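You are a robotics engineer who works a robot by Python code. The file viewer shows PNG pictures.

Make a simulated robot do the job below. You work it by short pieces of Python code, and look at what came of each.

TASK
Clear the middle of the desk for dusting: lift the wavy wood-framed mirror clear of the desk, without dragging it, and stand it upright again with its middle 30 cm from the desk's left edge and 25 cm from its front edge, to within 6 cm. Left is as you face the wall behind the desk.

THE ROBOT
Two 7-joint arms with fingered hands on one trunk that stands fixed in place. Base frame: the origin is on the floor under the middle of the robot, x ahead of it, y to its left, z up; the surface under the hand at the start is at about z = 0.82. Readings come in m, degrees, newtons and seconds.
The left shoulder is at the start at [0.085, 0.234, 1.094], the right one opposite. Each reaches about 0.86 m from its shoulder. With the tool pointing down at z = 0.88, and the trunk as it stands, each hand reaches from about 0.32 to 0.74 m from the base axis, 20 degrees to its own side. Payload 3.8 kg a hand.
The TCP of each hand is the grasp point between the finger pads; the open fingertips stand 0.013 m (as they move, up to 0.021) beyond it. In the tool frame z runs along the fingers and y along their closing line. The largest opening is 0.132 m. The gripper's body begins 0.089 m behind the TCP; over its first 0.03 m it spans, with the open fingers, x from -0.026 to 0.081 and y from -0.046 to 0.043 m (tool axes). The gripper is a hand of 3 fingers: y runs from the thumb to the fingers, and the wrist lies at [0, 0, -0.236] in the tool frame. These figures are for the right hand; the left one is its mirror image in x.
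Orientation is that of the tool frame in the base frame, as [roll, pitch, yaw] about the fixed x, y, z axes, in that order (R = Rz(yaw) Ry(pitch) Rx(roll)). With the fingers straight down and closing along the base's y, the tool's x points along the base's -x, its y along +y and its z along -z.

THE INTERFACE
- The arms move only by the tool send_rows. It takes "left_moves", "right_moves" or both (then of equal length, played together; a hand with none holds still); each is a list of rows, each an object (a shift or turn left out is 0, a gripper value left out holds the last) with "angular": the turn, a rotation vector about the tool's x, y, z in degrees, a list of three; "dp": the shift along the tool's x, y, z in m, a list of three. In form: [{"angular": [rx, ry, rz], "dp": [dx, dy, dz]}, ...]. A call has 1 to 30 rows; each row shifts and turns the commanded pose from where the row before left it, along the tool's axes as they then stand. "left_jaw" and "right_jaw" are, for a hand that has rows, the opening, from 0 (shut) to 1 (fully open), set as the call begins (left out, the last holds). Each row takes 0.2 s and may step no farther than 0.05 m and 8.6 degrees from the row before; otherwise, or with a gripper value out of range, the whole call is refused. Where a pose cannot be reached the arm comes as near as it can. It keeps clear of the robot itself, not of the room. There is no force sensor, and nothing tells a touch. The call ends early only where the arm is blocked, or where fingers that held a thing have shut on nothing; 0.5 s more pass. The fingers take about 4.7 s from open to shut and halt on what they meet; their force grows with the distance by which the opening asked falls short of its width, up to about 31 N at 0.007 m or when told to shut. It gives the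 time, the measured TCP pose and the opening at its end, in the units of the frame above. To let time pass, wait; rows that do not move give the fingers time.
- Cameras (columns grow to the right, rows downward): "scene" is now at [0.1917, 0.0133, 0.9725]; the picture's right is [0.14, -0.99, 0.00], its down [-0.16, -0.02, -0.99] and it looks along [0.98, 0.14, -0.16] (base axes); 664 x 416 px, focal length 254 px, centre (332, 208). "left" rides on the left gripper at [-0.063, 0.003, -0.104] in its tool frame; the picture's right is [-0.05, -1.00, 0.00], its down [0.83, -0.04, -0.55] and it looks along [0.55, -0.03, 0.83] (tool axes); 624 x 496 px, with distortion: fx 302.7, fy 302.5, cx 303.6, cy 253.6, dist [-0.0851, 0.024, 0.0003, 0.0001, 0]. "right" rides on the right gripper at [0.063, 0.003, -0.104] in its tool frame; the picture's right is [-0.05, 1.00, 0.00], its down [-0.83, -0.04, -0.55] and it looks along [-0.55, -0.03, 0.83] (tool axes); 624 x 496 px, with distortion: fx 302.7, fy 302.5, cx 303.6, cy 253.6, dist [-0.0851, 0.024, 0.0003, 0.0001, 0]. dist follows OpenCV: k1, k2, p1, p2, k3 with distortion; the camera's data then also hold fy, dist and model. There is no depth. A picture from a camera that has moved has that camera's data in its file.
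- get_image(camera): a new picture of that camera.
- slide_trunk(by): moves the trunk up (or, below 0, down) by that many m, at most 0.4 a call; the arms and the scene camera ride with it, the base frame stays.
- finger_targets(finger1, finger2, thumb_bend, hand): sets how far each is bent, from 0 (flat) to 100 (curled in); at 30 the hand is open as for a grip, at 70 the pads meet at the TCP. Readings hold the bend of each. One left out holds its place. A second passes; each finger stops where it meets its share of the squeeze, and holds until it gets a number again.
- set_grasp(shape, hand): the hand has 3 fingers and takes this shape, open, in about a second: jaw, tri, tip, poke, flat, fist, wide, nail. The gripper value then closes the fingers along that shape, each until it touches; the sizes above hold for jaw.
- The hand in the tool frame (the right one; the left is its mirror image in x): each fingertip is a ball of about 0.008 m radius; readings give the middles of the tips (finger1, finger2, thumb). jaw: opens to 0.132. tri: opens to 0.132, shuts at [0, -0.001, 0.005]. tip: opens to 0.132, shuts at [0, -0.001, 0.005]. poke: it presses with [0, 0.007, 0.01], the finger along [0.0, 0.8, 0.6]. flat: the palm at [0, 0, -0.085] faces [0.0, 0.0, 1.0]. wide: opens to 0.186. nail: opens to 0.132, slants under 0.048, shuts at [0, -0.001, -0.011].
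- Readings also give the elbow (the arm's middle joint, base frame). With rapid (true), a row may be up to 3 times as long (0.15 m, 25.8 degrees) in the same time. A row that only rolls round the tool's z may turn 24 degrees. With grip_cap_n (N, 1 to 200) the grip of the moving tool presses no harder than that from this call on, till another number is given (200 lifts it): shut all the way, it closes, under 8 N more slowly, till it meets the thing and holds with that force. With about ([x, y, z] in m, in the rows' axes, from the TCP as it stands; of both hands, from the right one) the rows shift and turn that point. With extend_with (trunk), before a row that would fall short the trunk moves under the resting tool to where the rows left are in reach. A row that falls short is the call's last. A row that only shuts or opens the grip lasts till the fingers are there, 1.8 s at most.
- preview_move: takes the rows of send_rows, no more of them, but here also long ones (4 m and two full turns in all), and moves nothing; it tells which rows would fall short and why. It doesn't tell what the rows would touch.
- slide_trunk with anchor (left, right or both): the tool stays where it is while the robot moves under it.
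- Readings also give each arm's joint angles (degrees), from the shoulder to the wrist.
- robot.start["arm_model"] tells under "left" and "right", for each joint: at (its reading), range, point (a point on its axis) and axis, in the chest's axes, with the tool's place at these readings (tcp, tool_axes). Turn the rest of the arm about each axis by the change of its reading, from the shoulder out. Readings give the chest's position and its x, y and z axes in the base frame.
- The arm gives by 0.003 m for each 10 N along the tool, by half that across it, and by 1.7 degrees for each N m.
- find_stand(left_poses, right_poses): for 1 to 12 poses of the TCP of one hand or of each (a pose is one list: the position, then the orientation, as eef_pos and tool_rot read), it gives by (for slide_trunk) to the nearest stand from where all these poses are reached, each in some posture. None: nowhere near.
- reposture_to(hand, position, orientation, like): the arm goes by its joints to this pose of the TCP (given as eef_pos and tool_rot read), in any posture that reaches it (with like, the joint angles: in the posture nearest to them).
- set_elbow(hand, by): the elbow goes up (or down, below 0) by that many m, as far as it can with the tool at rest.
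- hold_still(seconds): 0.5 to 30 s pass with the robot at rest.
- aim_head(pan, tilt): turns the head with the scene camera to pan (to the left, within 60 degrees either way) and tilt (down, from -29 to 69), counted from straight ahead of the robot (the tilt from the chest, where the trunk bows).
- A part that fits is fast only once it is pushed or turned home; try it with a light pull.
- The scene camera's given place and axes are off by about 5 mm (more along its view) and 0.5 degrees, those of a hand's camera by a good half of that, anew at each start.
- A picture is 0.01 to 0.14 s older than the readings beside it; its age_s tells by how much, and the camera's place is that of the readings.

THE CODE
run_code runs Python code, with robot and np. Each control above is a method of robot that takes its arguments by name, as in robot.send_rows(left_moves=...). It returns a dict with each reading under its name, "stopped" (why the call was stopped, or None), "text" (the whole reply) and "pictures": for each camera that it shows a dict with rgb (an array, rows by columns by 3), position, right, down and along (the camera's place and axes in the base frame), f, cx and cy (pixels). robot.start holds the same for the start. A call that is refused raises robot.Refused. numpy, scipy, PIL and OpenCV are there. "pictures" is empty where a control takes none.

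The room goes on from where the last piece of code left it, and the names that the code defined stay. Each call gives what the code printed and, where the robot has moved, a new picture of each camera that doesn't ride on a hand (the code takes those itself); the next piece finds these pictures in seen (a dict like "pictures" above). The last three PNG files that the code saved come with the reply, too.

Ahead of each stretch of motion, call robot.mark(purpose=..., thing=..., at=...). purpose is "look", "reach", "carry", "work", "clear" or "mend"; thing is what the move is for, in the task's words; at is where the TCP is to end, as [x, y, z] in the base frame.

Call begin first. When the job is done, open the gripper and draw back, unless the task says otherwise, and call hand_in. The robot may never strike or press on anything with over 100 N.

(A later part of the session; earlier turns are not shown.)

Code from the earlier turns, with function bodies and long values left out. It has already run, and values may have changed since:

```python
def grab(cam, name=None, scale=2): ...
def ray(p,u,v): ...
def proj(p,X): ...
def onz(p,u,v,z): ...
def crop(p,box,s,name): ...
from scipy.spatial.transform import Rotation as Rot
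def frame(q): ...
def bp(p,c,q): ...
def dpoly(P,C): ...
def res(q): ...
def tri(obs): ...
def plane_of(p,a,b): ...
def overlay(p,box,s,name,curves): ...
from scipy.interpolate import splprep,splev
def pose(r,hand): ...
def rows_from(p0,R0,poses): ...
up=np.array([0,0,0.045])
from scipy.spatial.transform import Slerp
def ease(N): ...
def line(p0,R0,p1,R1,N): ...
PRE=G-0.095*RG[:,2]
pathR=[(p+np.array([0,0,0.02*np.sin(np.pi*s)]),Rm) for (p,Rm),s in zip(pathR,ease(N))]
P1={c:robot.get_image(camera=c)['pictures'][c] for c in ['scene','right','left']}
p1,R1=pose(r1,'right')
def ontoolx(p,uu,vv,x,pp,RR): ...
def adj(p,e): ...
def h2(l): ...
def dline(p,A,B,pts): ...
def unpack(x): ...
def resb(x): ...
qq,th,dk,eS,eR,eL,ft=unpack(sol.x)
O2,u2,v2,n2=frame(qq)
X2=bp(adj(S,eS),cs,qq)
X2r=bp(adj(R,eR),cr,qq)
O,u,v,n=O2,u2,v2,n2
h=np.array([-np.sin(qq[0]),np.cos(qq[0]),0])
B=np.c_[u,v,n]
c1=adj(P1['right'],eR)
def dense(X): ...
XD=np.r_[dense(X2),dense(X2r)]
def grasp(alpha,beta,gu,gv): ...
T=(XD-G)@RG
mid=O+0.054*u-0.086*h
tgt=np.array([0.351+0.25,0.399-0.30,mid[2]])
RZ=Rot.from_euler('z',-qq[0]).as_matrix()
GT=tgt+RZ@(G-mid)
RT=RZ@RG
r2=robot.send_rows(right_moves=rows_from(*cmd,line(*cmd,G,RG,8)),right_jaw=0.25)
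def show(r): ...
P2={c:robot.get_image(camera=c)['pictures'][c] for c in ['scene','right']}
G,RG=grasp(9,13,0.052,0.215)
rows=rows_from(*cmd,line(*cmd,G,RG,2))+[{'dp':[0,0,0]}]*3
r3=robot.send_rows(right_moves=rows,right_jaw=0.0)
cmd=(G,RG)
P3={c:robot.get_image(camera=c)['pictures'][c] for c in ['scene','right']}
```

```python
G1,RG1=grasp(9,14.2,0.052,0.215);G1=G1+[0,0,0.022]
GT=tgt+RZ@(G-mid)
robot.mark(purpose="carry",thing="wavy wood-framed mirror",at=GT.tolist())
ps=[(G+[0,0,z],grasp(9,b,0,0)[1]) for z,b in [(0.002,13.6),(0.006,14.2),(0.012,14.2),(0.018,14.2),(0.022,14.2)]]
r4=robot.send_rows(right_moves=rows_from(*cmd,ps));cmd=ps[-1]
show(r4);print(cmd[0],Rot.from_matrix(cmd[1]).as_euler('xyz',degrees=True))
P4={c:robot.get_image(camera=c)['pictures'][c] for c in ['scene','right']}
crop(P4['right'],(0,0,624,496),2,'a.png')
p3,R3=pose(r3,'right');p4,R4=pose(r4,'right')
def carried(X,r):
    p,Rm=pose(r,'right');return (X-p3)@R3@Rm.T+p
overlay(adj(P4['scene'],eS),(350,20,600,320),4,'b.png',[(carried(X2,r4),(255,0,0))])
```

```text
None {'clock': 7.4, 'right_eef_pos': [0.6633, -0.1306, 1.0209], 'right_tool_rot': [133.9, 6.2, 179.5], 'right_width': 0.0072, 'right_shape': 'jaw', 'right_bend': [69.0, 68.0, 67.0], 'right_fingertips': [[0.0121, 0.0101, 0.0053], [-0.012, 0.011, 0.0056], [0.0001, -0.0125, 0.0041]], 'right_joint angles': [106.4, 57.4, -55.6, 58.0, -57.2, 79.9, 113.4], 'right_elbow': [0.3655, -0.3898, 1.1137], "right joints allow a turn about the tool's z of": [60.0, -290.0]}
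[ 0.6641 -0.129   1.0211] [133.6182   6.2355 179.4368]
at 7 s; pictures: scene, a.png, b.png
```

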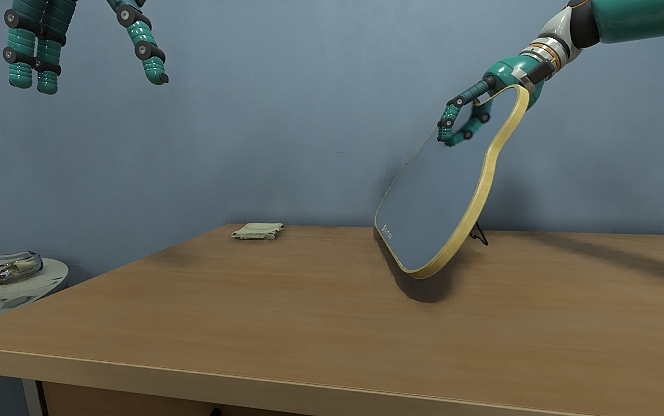

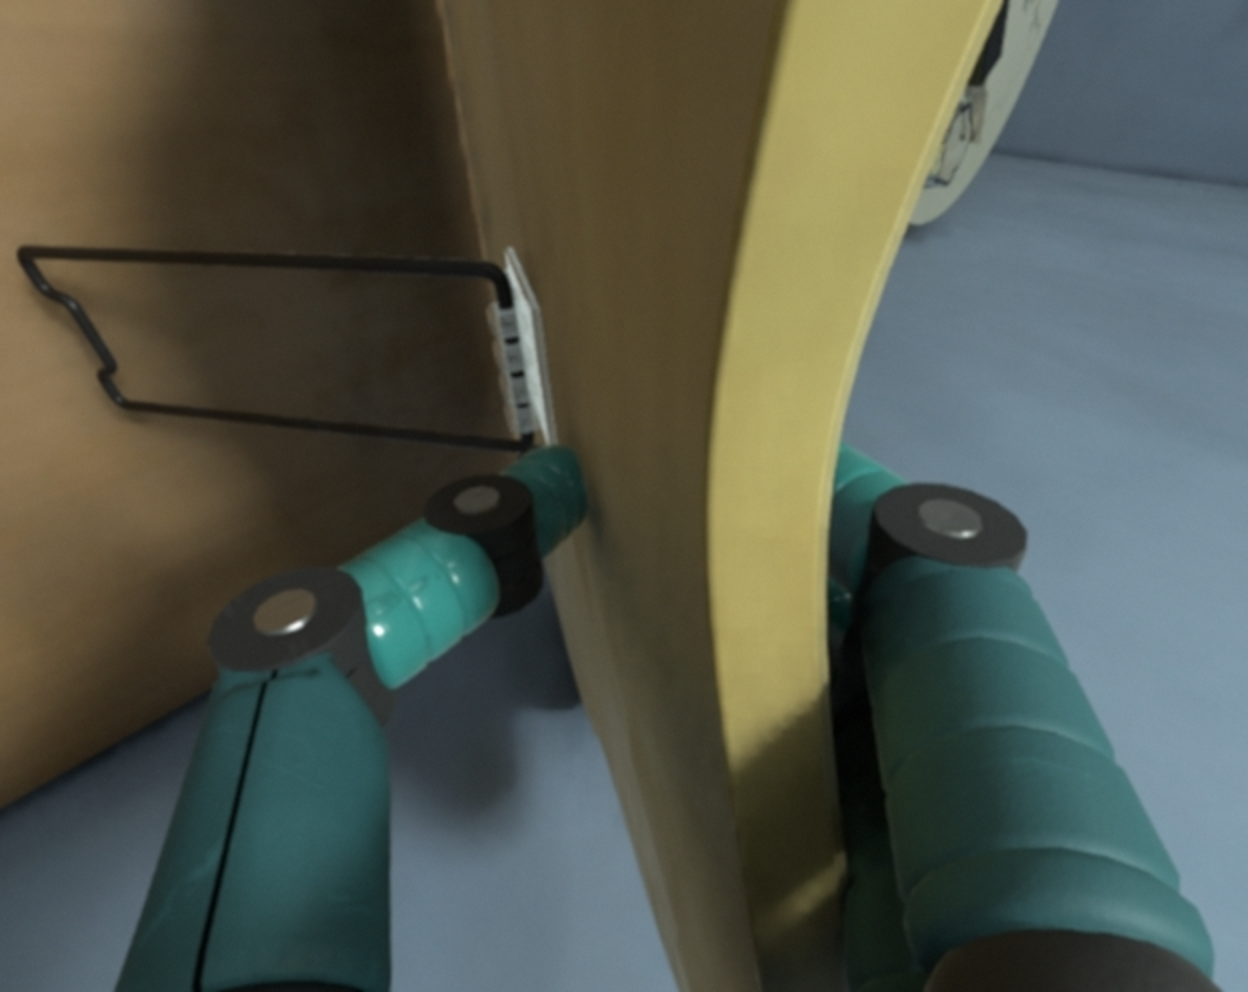

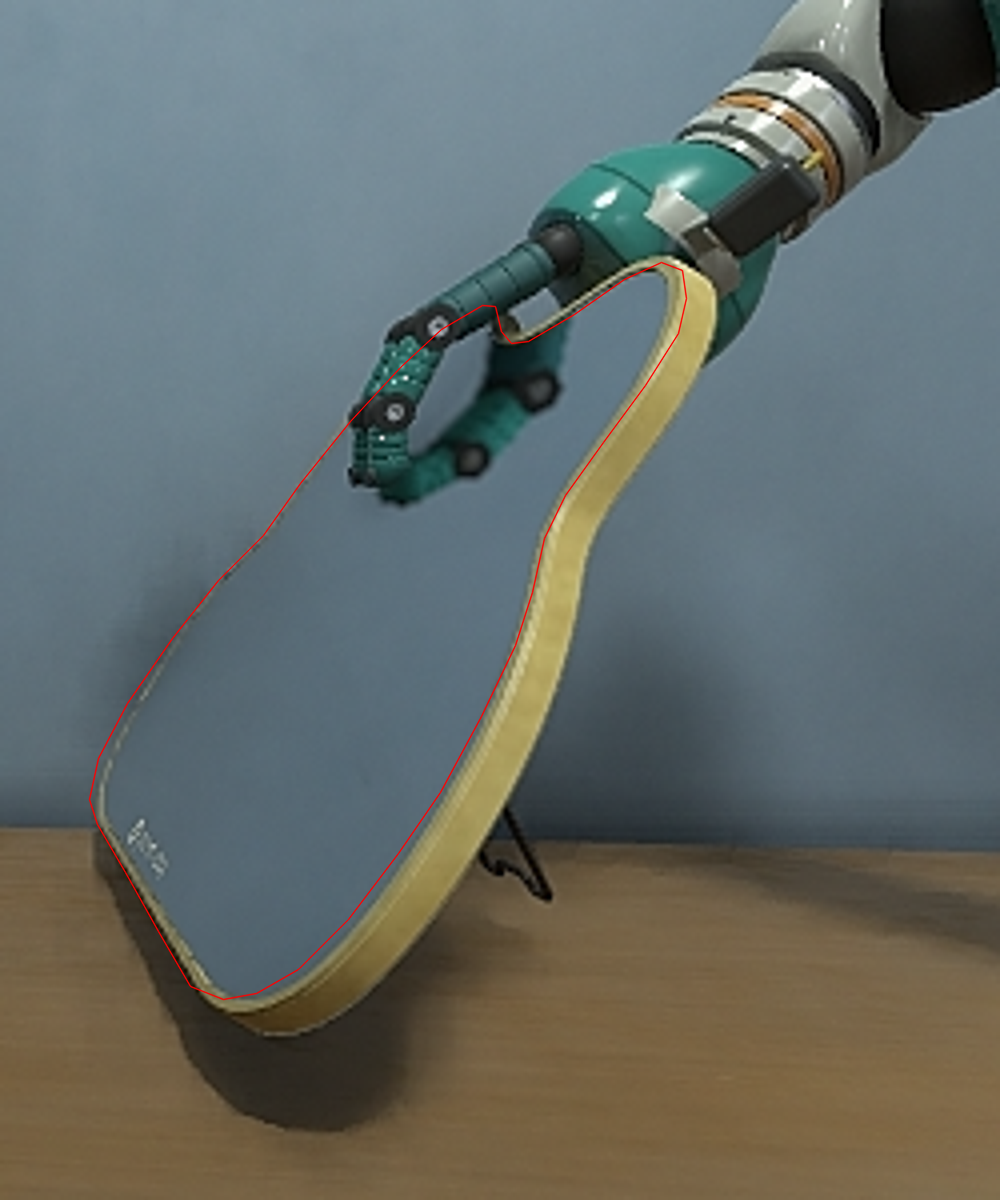

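```python
RT=RZ@grasp(9,14.9,0,0)[1]
GT=tgt+RZ@(G-mid)+[0,0.0015,0]
N=22
sl=Slerp([0,1],Rot.from_matrix([cmd[1],RT]))
def ss(t): t=np.clip(t,0,1);return t*t*(3-2*t)
ps=[]
for i in range(1,N+1):
    t=i/N;s=ss((t-0.08)/0.78)
    z=0.022+0.043*ss(t/0.3)-0.050*ss((t-0.66)/0.34)
    p=G+(GT-G)*s;p[2]=G[2]+z
    ps.append((p,sl(s).as_matrix()))
rows=rows_from(*cmd,ps)
pv=robot.preview_move(right_moves=rows)['text'];print(pv)
if pv.startswith('every row'):
    robot.mark(purpose="carry",thing="wavy wood-framed mirror",at=GT.tolist())
    r5=robot.send_rows(right_moves=rows);cmd=ps[-1]
    show(r5);print(cmd[0],Rot.from_matrix(cmd[1]).as_euler('xyz',degrees=True))
    P5={c:robot.get_image(camera=c)['pictures'][c] for c in ['scene','right','left']}
    XT=(X2-mid)@RZ.T+tgt
    crop(P5['right'],(0,0,624,496),2,'a.png')
    overlay(adj(P5['scene'],eS),(130,20,430,340),4,'b.png',[(XT+[0,0,0.015],(255,0,0))])
    overlay(adj(P5['left'],eL),(0,0,624,496),2,'c.png',[(XT[18:36]+[0,0,0.015],(255,0,0))])
```

```text
every row is in reach
right fingertips at the last pose, as now bent (base frame): [[0.588, 0.078, 1.018], [0.612, 0.076, 1.021], [0.6, 0.061, 1.004]]
None {'clock': 12.8, 'right_eef_pos': [0.5989, 0.0661, 1.0147], 'right_tool_rot': [132.8, 6.3, 173.7], 'right_width': 0.0071, 'right_shape': 'jaw', 'right_bend': [69.0, 68.0, 67.0], 'right_fingertips': [[0.0121, 0.0101, 0.0053], [-0.012, 0.011, 0.0056], [0.0001, -0.0125, 0.0041]], 'right_joint angles': [111.5, 49.2, -63.7, 83.9, -71.3, 55.7, 150.0], 'right_elbow': [0.3879, -0.3405, 1.1202], "right joints allow a turn about the tool's z of": [90.0, -320.0]}
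[0.599  0.0673 1.0141] [132.9187   6.1557 173.4217]
at 13 s; pictures: scene, a.png, b.png, c.png
```

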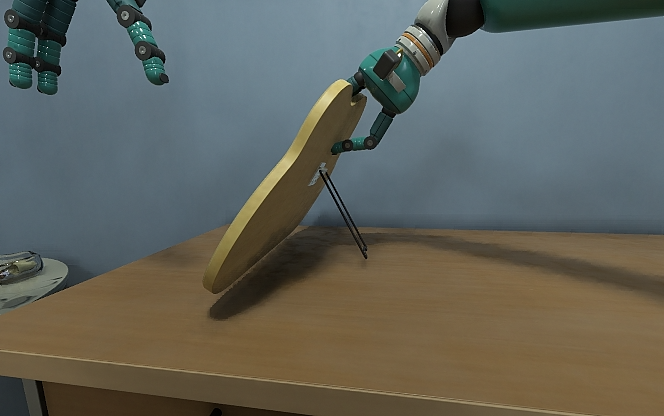

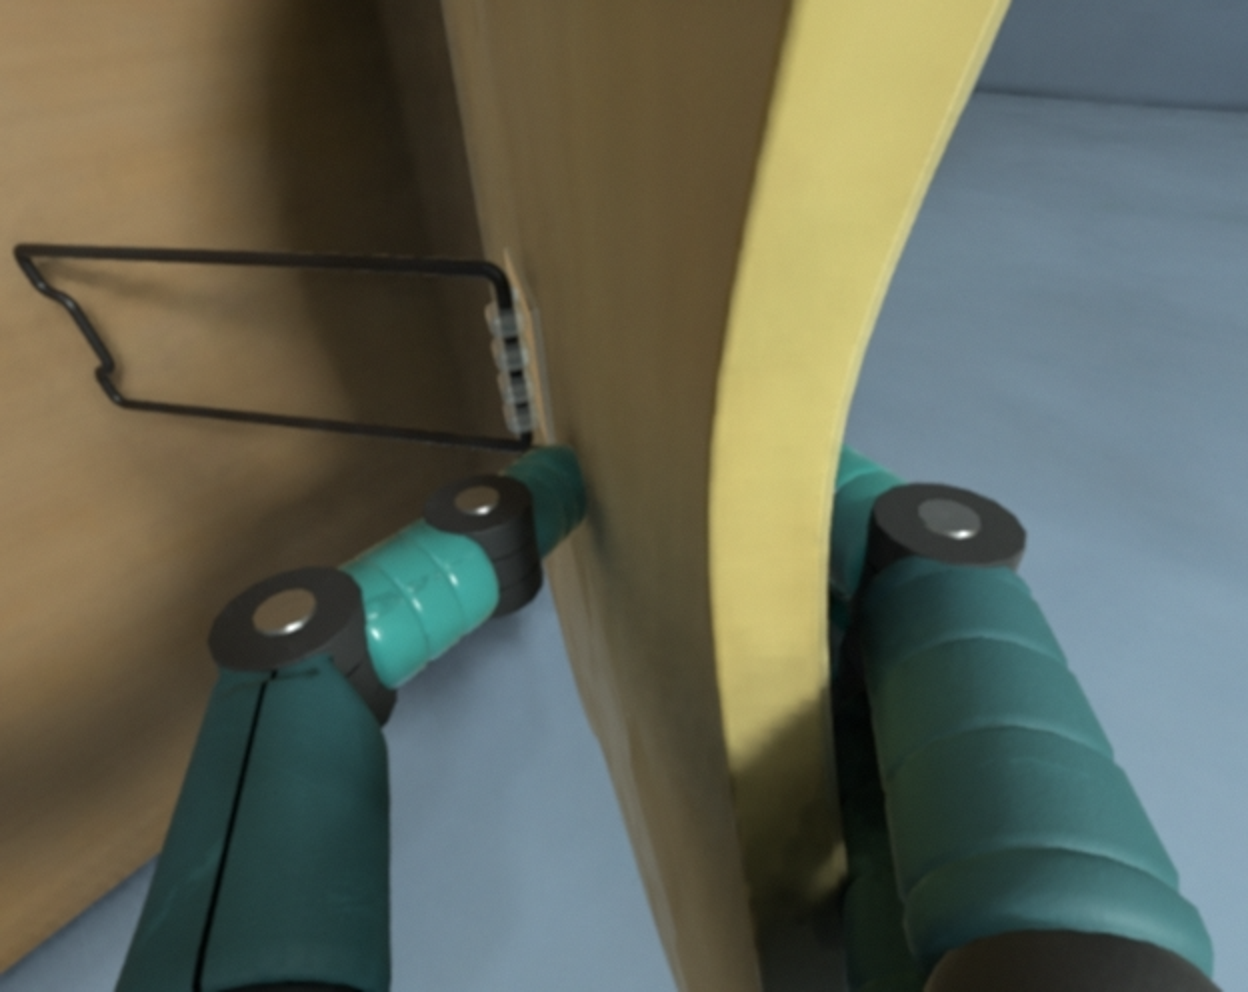

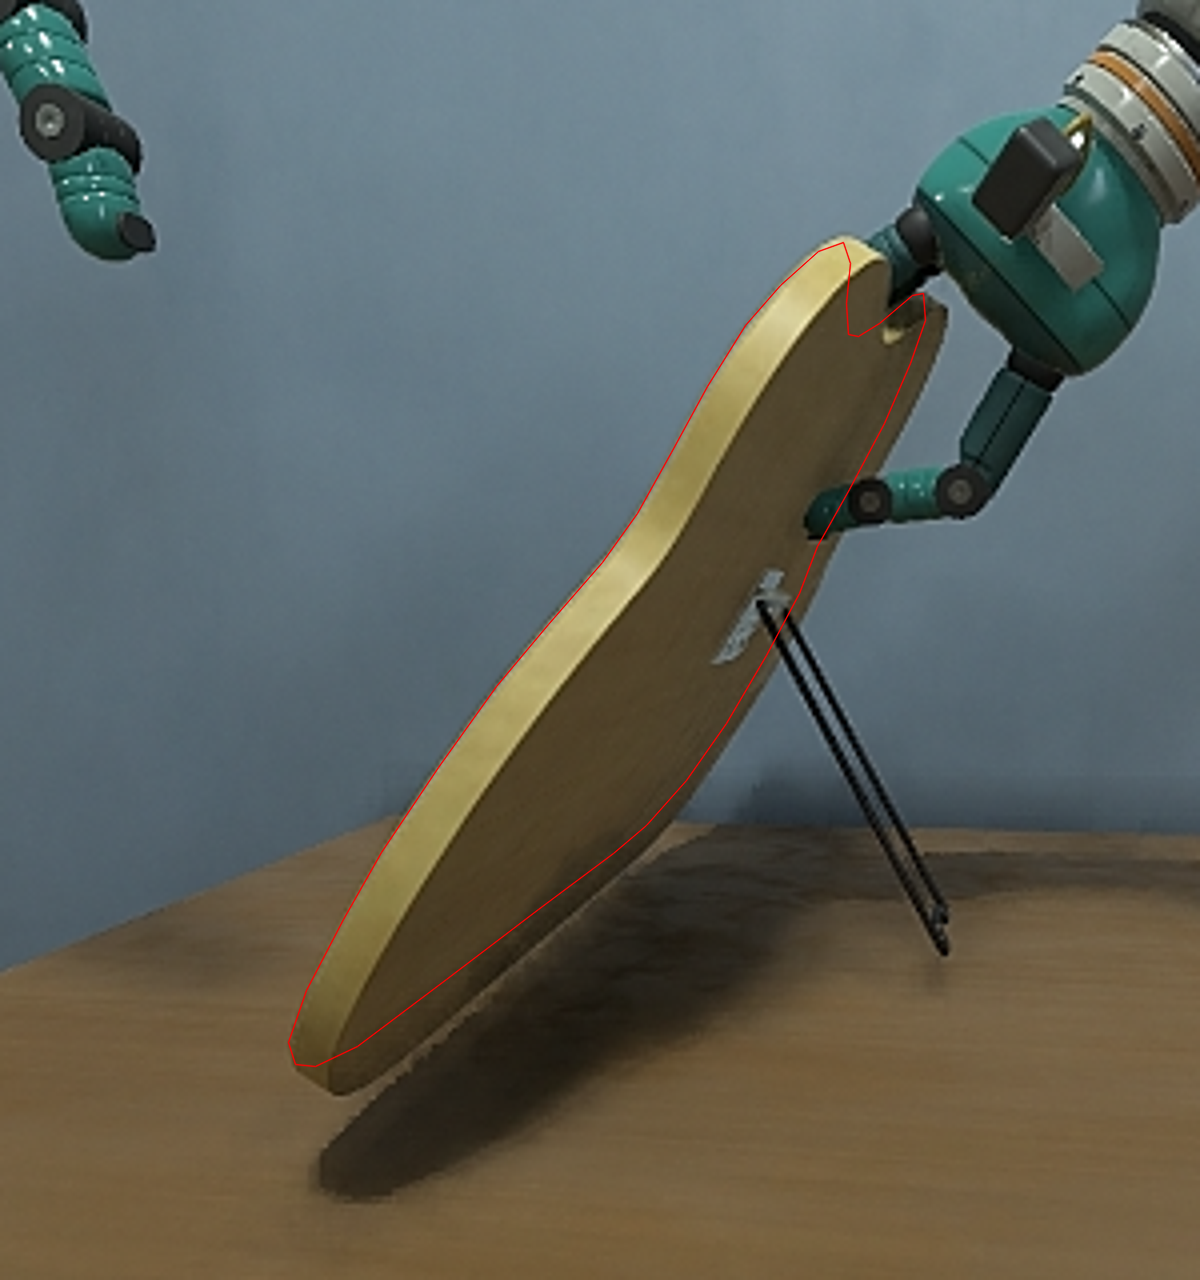

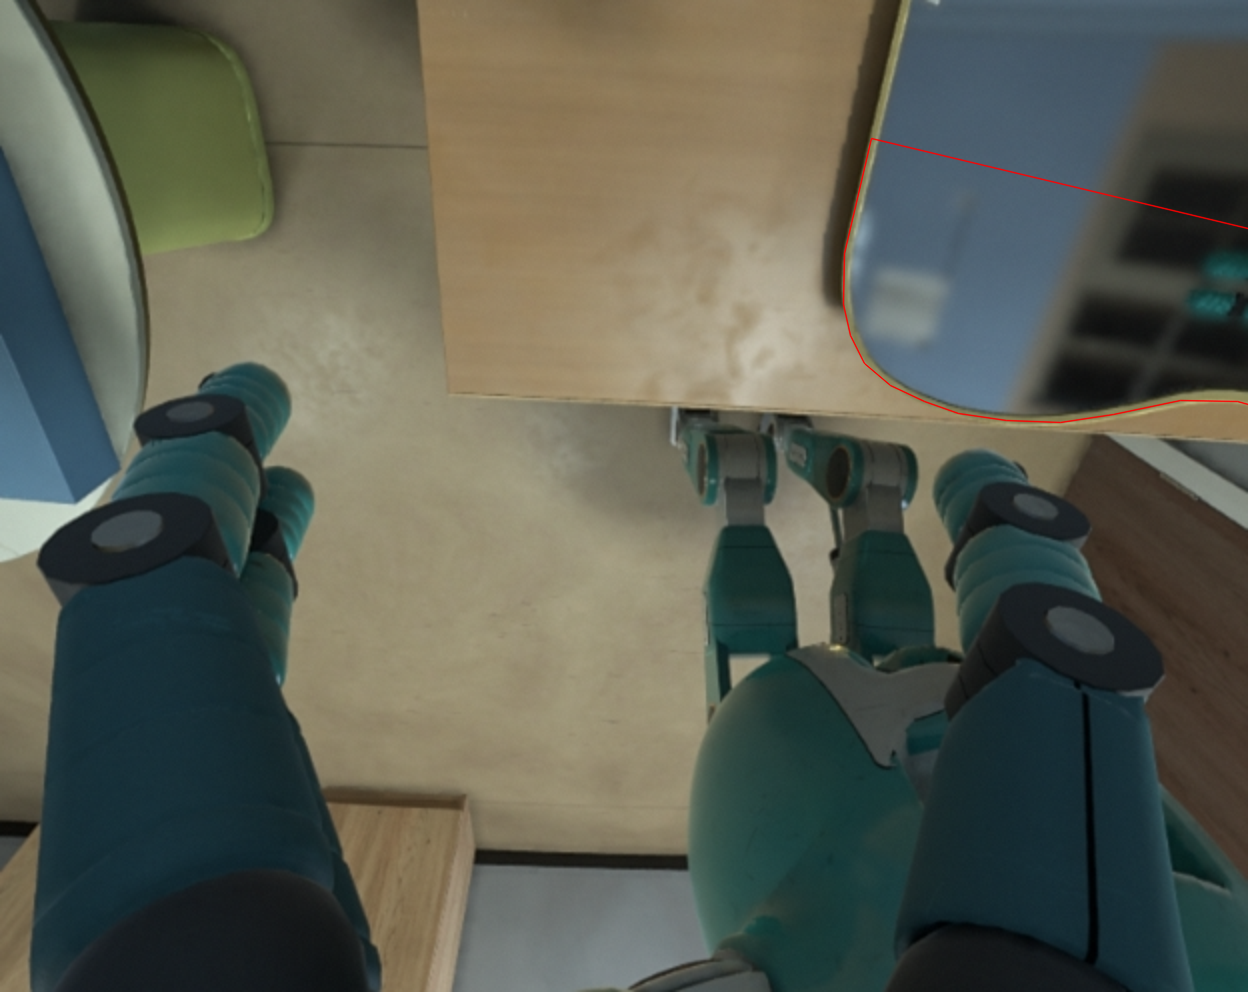

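```python
GD=GT+[0,0,-0.002]
robot.mark(purpose="carry",thing="wavy wood-framed mirror",at=GD.tolist())
ps=[(GT+[0,0,z],RT) for z in [0.012,0.007,0.003,0.0005,-0.001,-0.002]]
r6=robot.send_rows(right_moves=rows_from(*cmd,ps));cmd=ps[-1]
show(r6);print(cmd[0])
P6={c:robot.get_image(camera=c)['pictures'][c] for c in ['scene','right']}
crop(P6['right'],(0,0,624,496),2,'a.png')
FT=(np.array([np.r_[ft[:2],0.8226],np.r_[ft[2:],0.8226]])-mid)@RZ.T+tgt
overlay(adj(P6['scene'],eS),(130,20,430,340),4,'b.png',[(XT,(255,0,0)),(FT,(0,255,0))])
```

```text
None {'clock': 14.4, 'right_eef_pos': [0.5981, 0.0659, 0.9999], 'right_tool_rot': [132.7, 6.3, 173.7], 'right_width': 0.0068, 'right_shape': 'jaw', 'right_bend': [69.0, 68.0, 67.0], 'right_fingertips': [[0.0121, 0.0101, 0.0053], [-0.012, 0.011, 0.0056], [0.0001, -0.0125, 0.0041]], 'right_joint angles': [110.0, 49.2, -64.3, 84.7, -72.2, 54.2, 149.7], 'right_elbow': [0.3898, -0.3417, 1.1126], "right joints allow a turn about the tool's z of": [90.0, -320.0]}
[0.599  0.0673 0.9971]
at 14 s; pictures: scene, a.png, b.png
```

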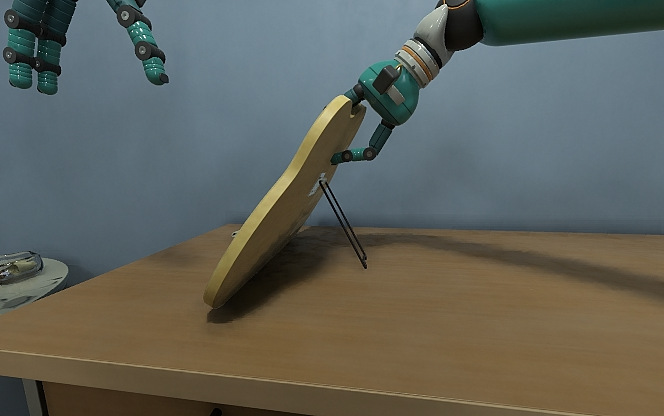

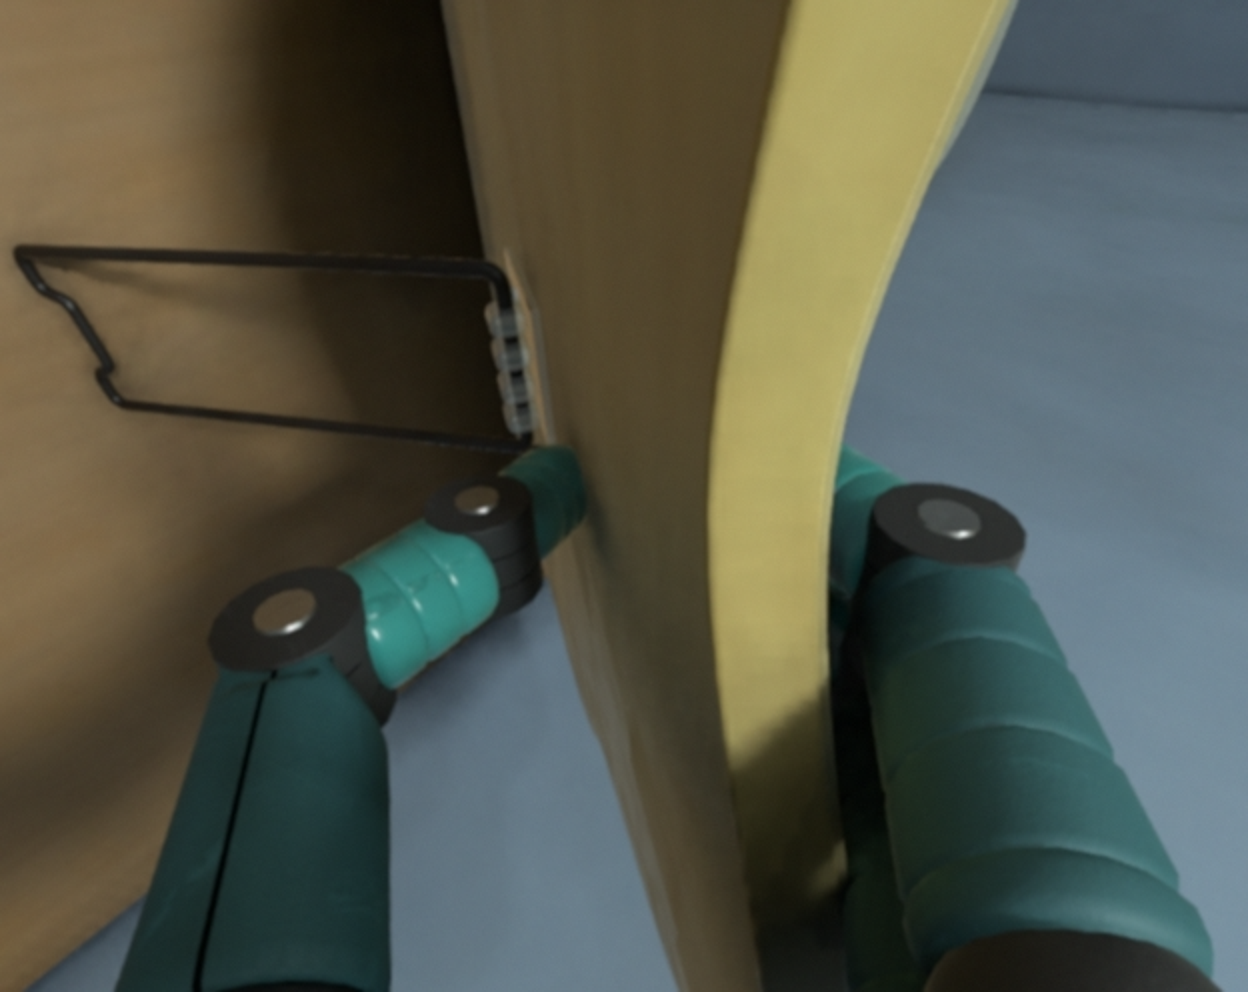

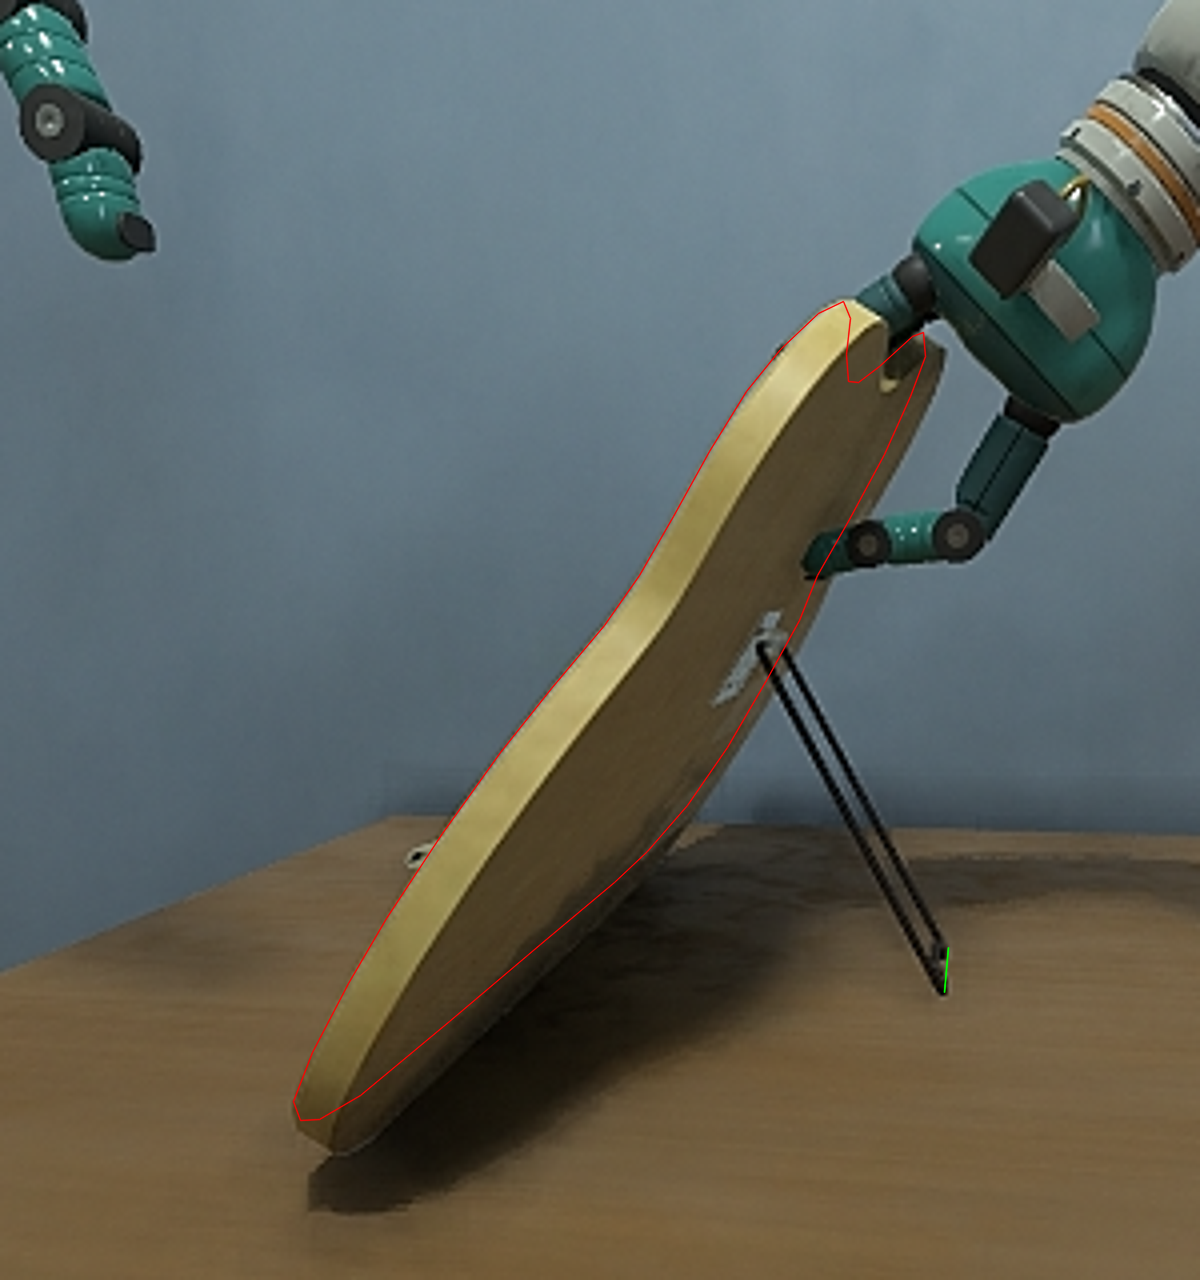

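```python
vT=RZ@v;uT=RZ@u
RB=RZ@grasp(9,4,0,0)[1]
END=GT+0.17*vT-0.03*uT
sl=Slerp([0,1],Rot.from_matrix([RT,RB]))
ps=[(GD,RT),(GD+[0,0,0.001],RT),(GT,sl(0.1).as_matrix())]
for i,s in enumerate(ease(12)):
    ps.append((GT+(END-GT)*s,sl(min(1,0.1+0.11*(i+1))).as_matrix()))
rows=rows_from(*cmd,ps)
pv=robot.preview_move(right_moves=rows)['text'];print(pv)
if pv.startswith('every row'):
    robot.mark(purpose="clear",thing="wavy wood-framed mirror",at=END.tolist())
    r7=robot.send_rows(right_moves=rows,right_jaw=1.0);cmd=ps[-1]
    show(r7)
    P7={c:robot.get_image(camera=c)['pictures'][c] for c in ['scene','right','left']}
    overlay(adj(P7['right'],eR),(0,0,624,496),2,'a.png',[(XT,(255,0,0)),(FT,(0,255,0))])
    overlay(adj(P7['scene'],eS),(130,20,430,340),4,'b.png',[(XT,(255,0,0)),(FT,(0,255,0))])
    overlay(adj(P7['left'],eL),(0,0,624,496),2,'c.png',[(XT[18:36],(255,0,0))])
```

```text
every row is in reach
right fingertips at the last pose, as now bent (base frame): [[0.558, -0.011, 1.145], [0.581, -0.013, 1.148], [0.569, -0.031, 1.134]]
None {'clock': 19.9, 'right_eef_pos': [0.5703, -0.0241, 1.1451], 'right_tool_rot': [143.6, 7.3, 174.7], 'right_width': 0.131, 'right_shape': 'jaw', 'right_bend': [30.0, 30.0, 30.0], 'right_fingertips': [[0.0121, 0.0739, 0.005], [-0.0123, 0.0738, 0.0042], [-0.0004, -0.0751, 0.0032]], 'right_joint angles': [126.2, 57.9, -61.0, 80.4, -64.1, 79.5, 150.5], 'right_elbow': [0.3603, -0.3686, 1.2011], "right joints allow a turn about the tool's z of": [20.0, -320.0]}
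at 20 s; pictures: scene, a.png, b.png, c.png
```

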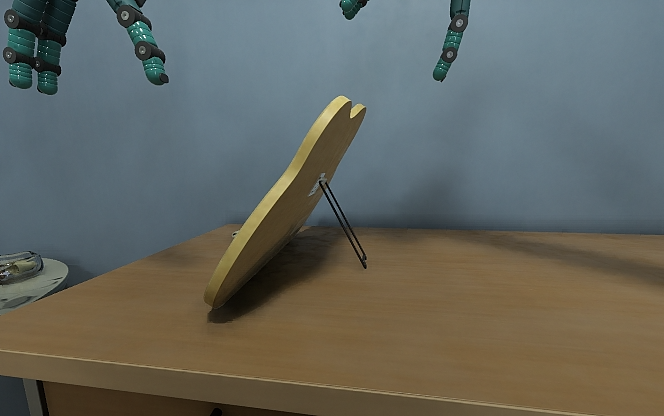

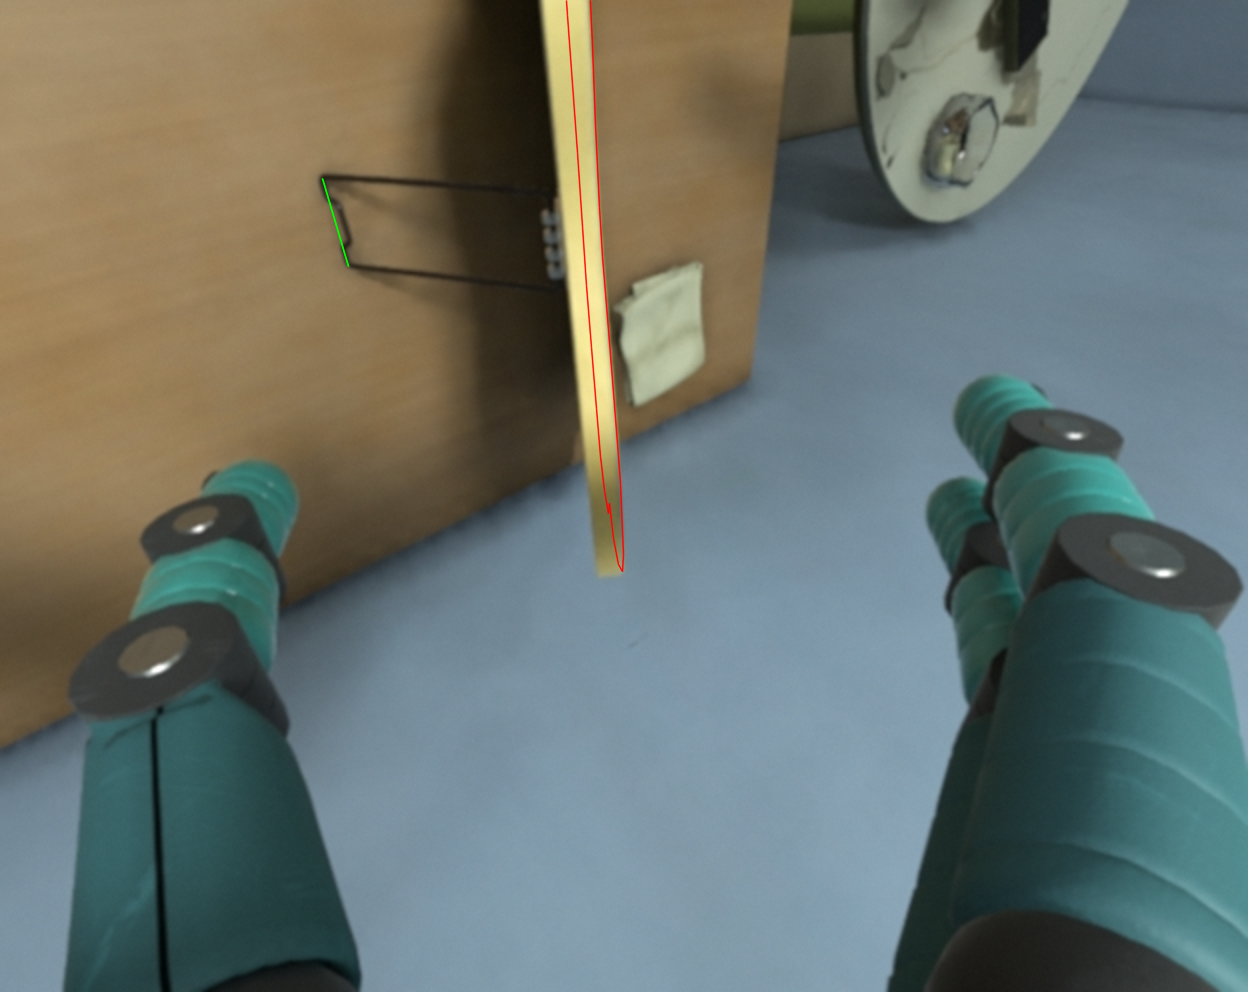

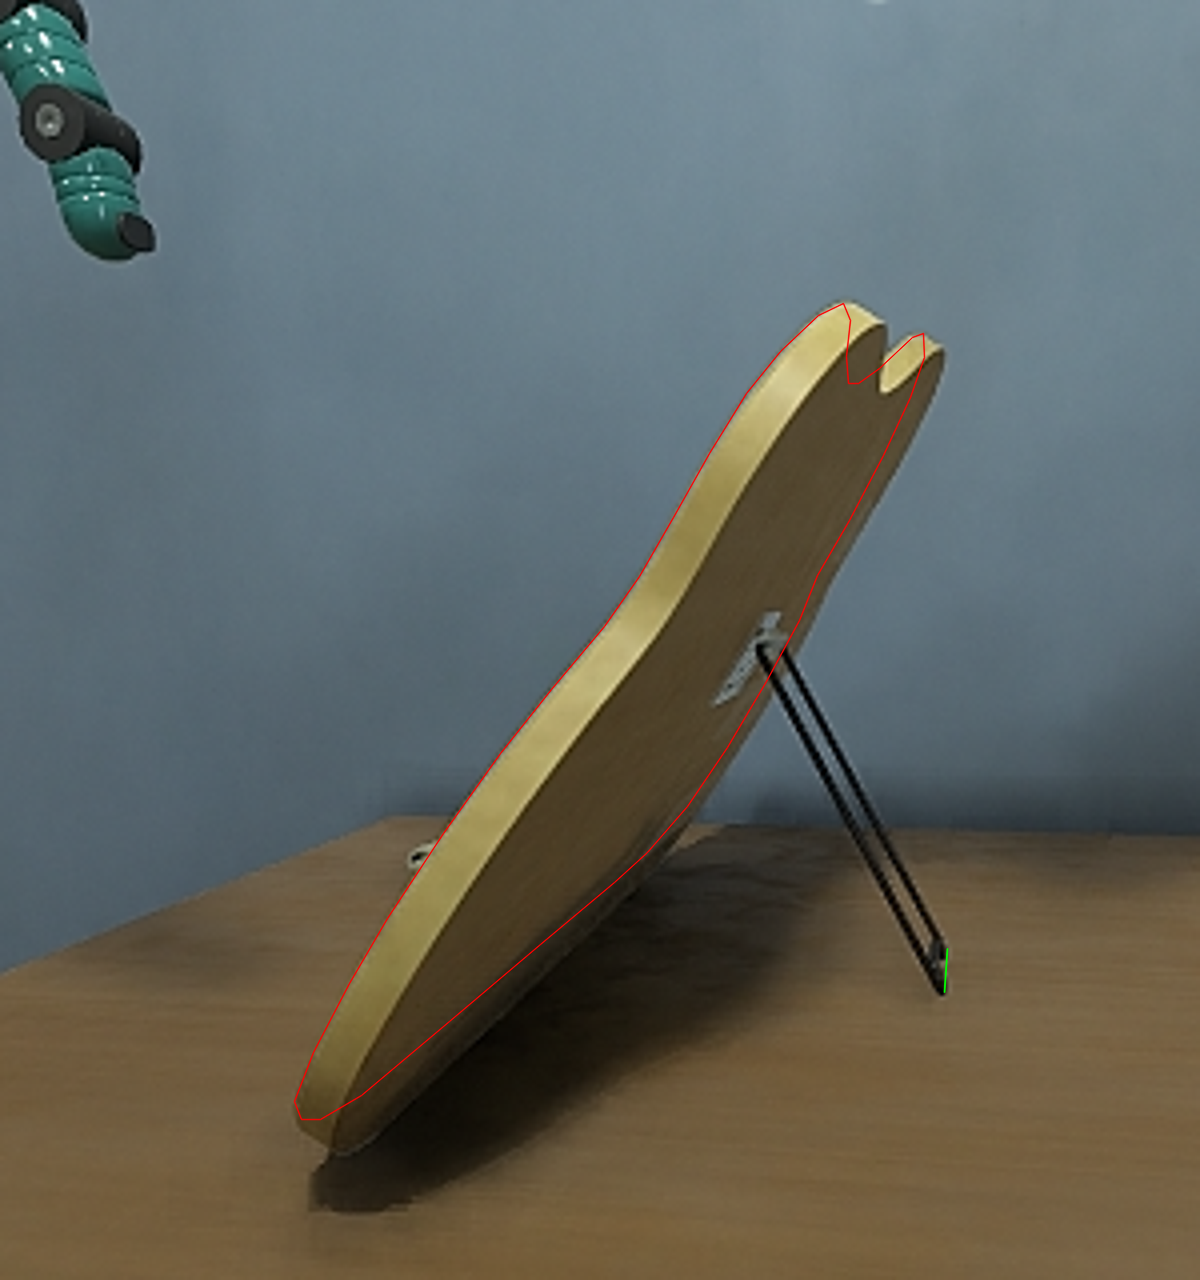

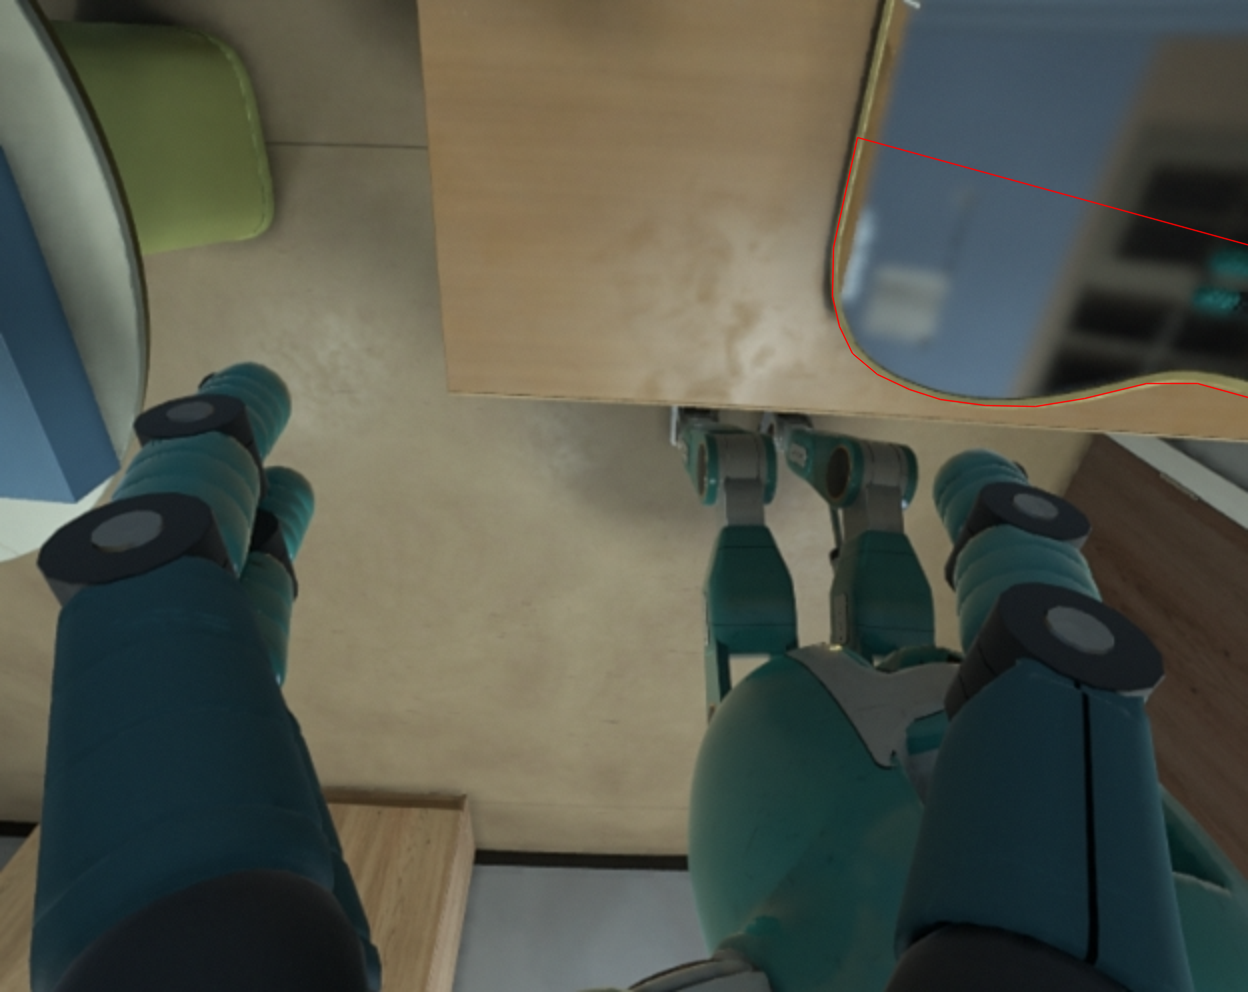

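Request:
hand_in()

```text
Handed in.
```

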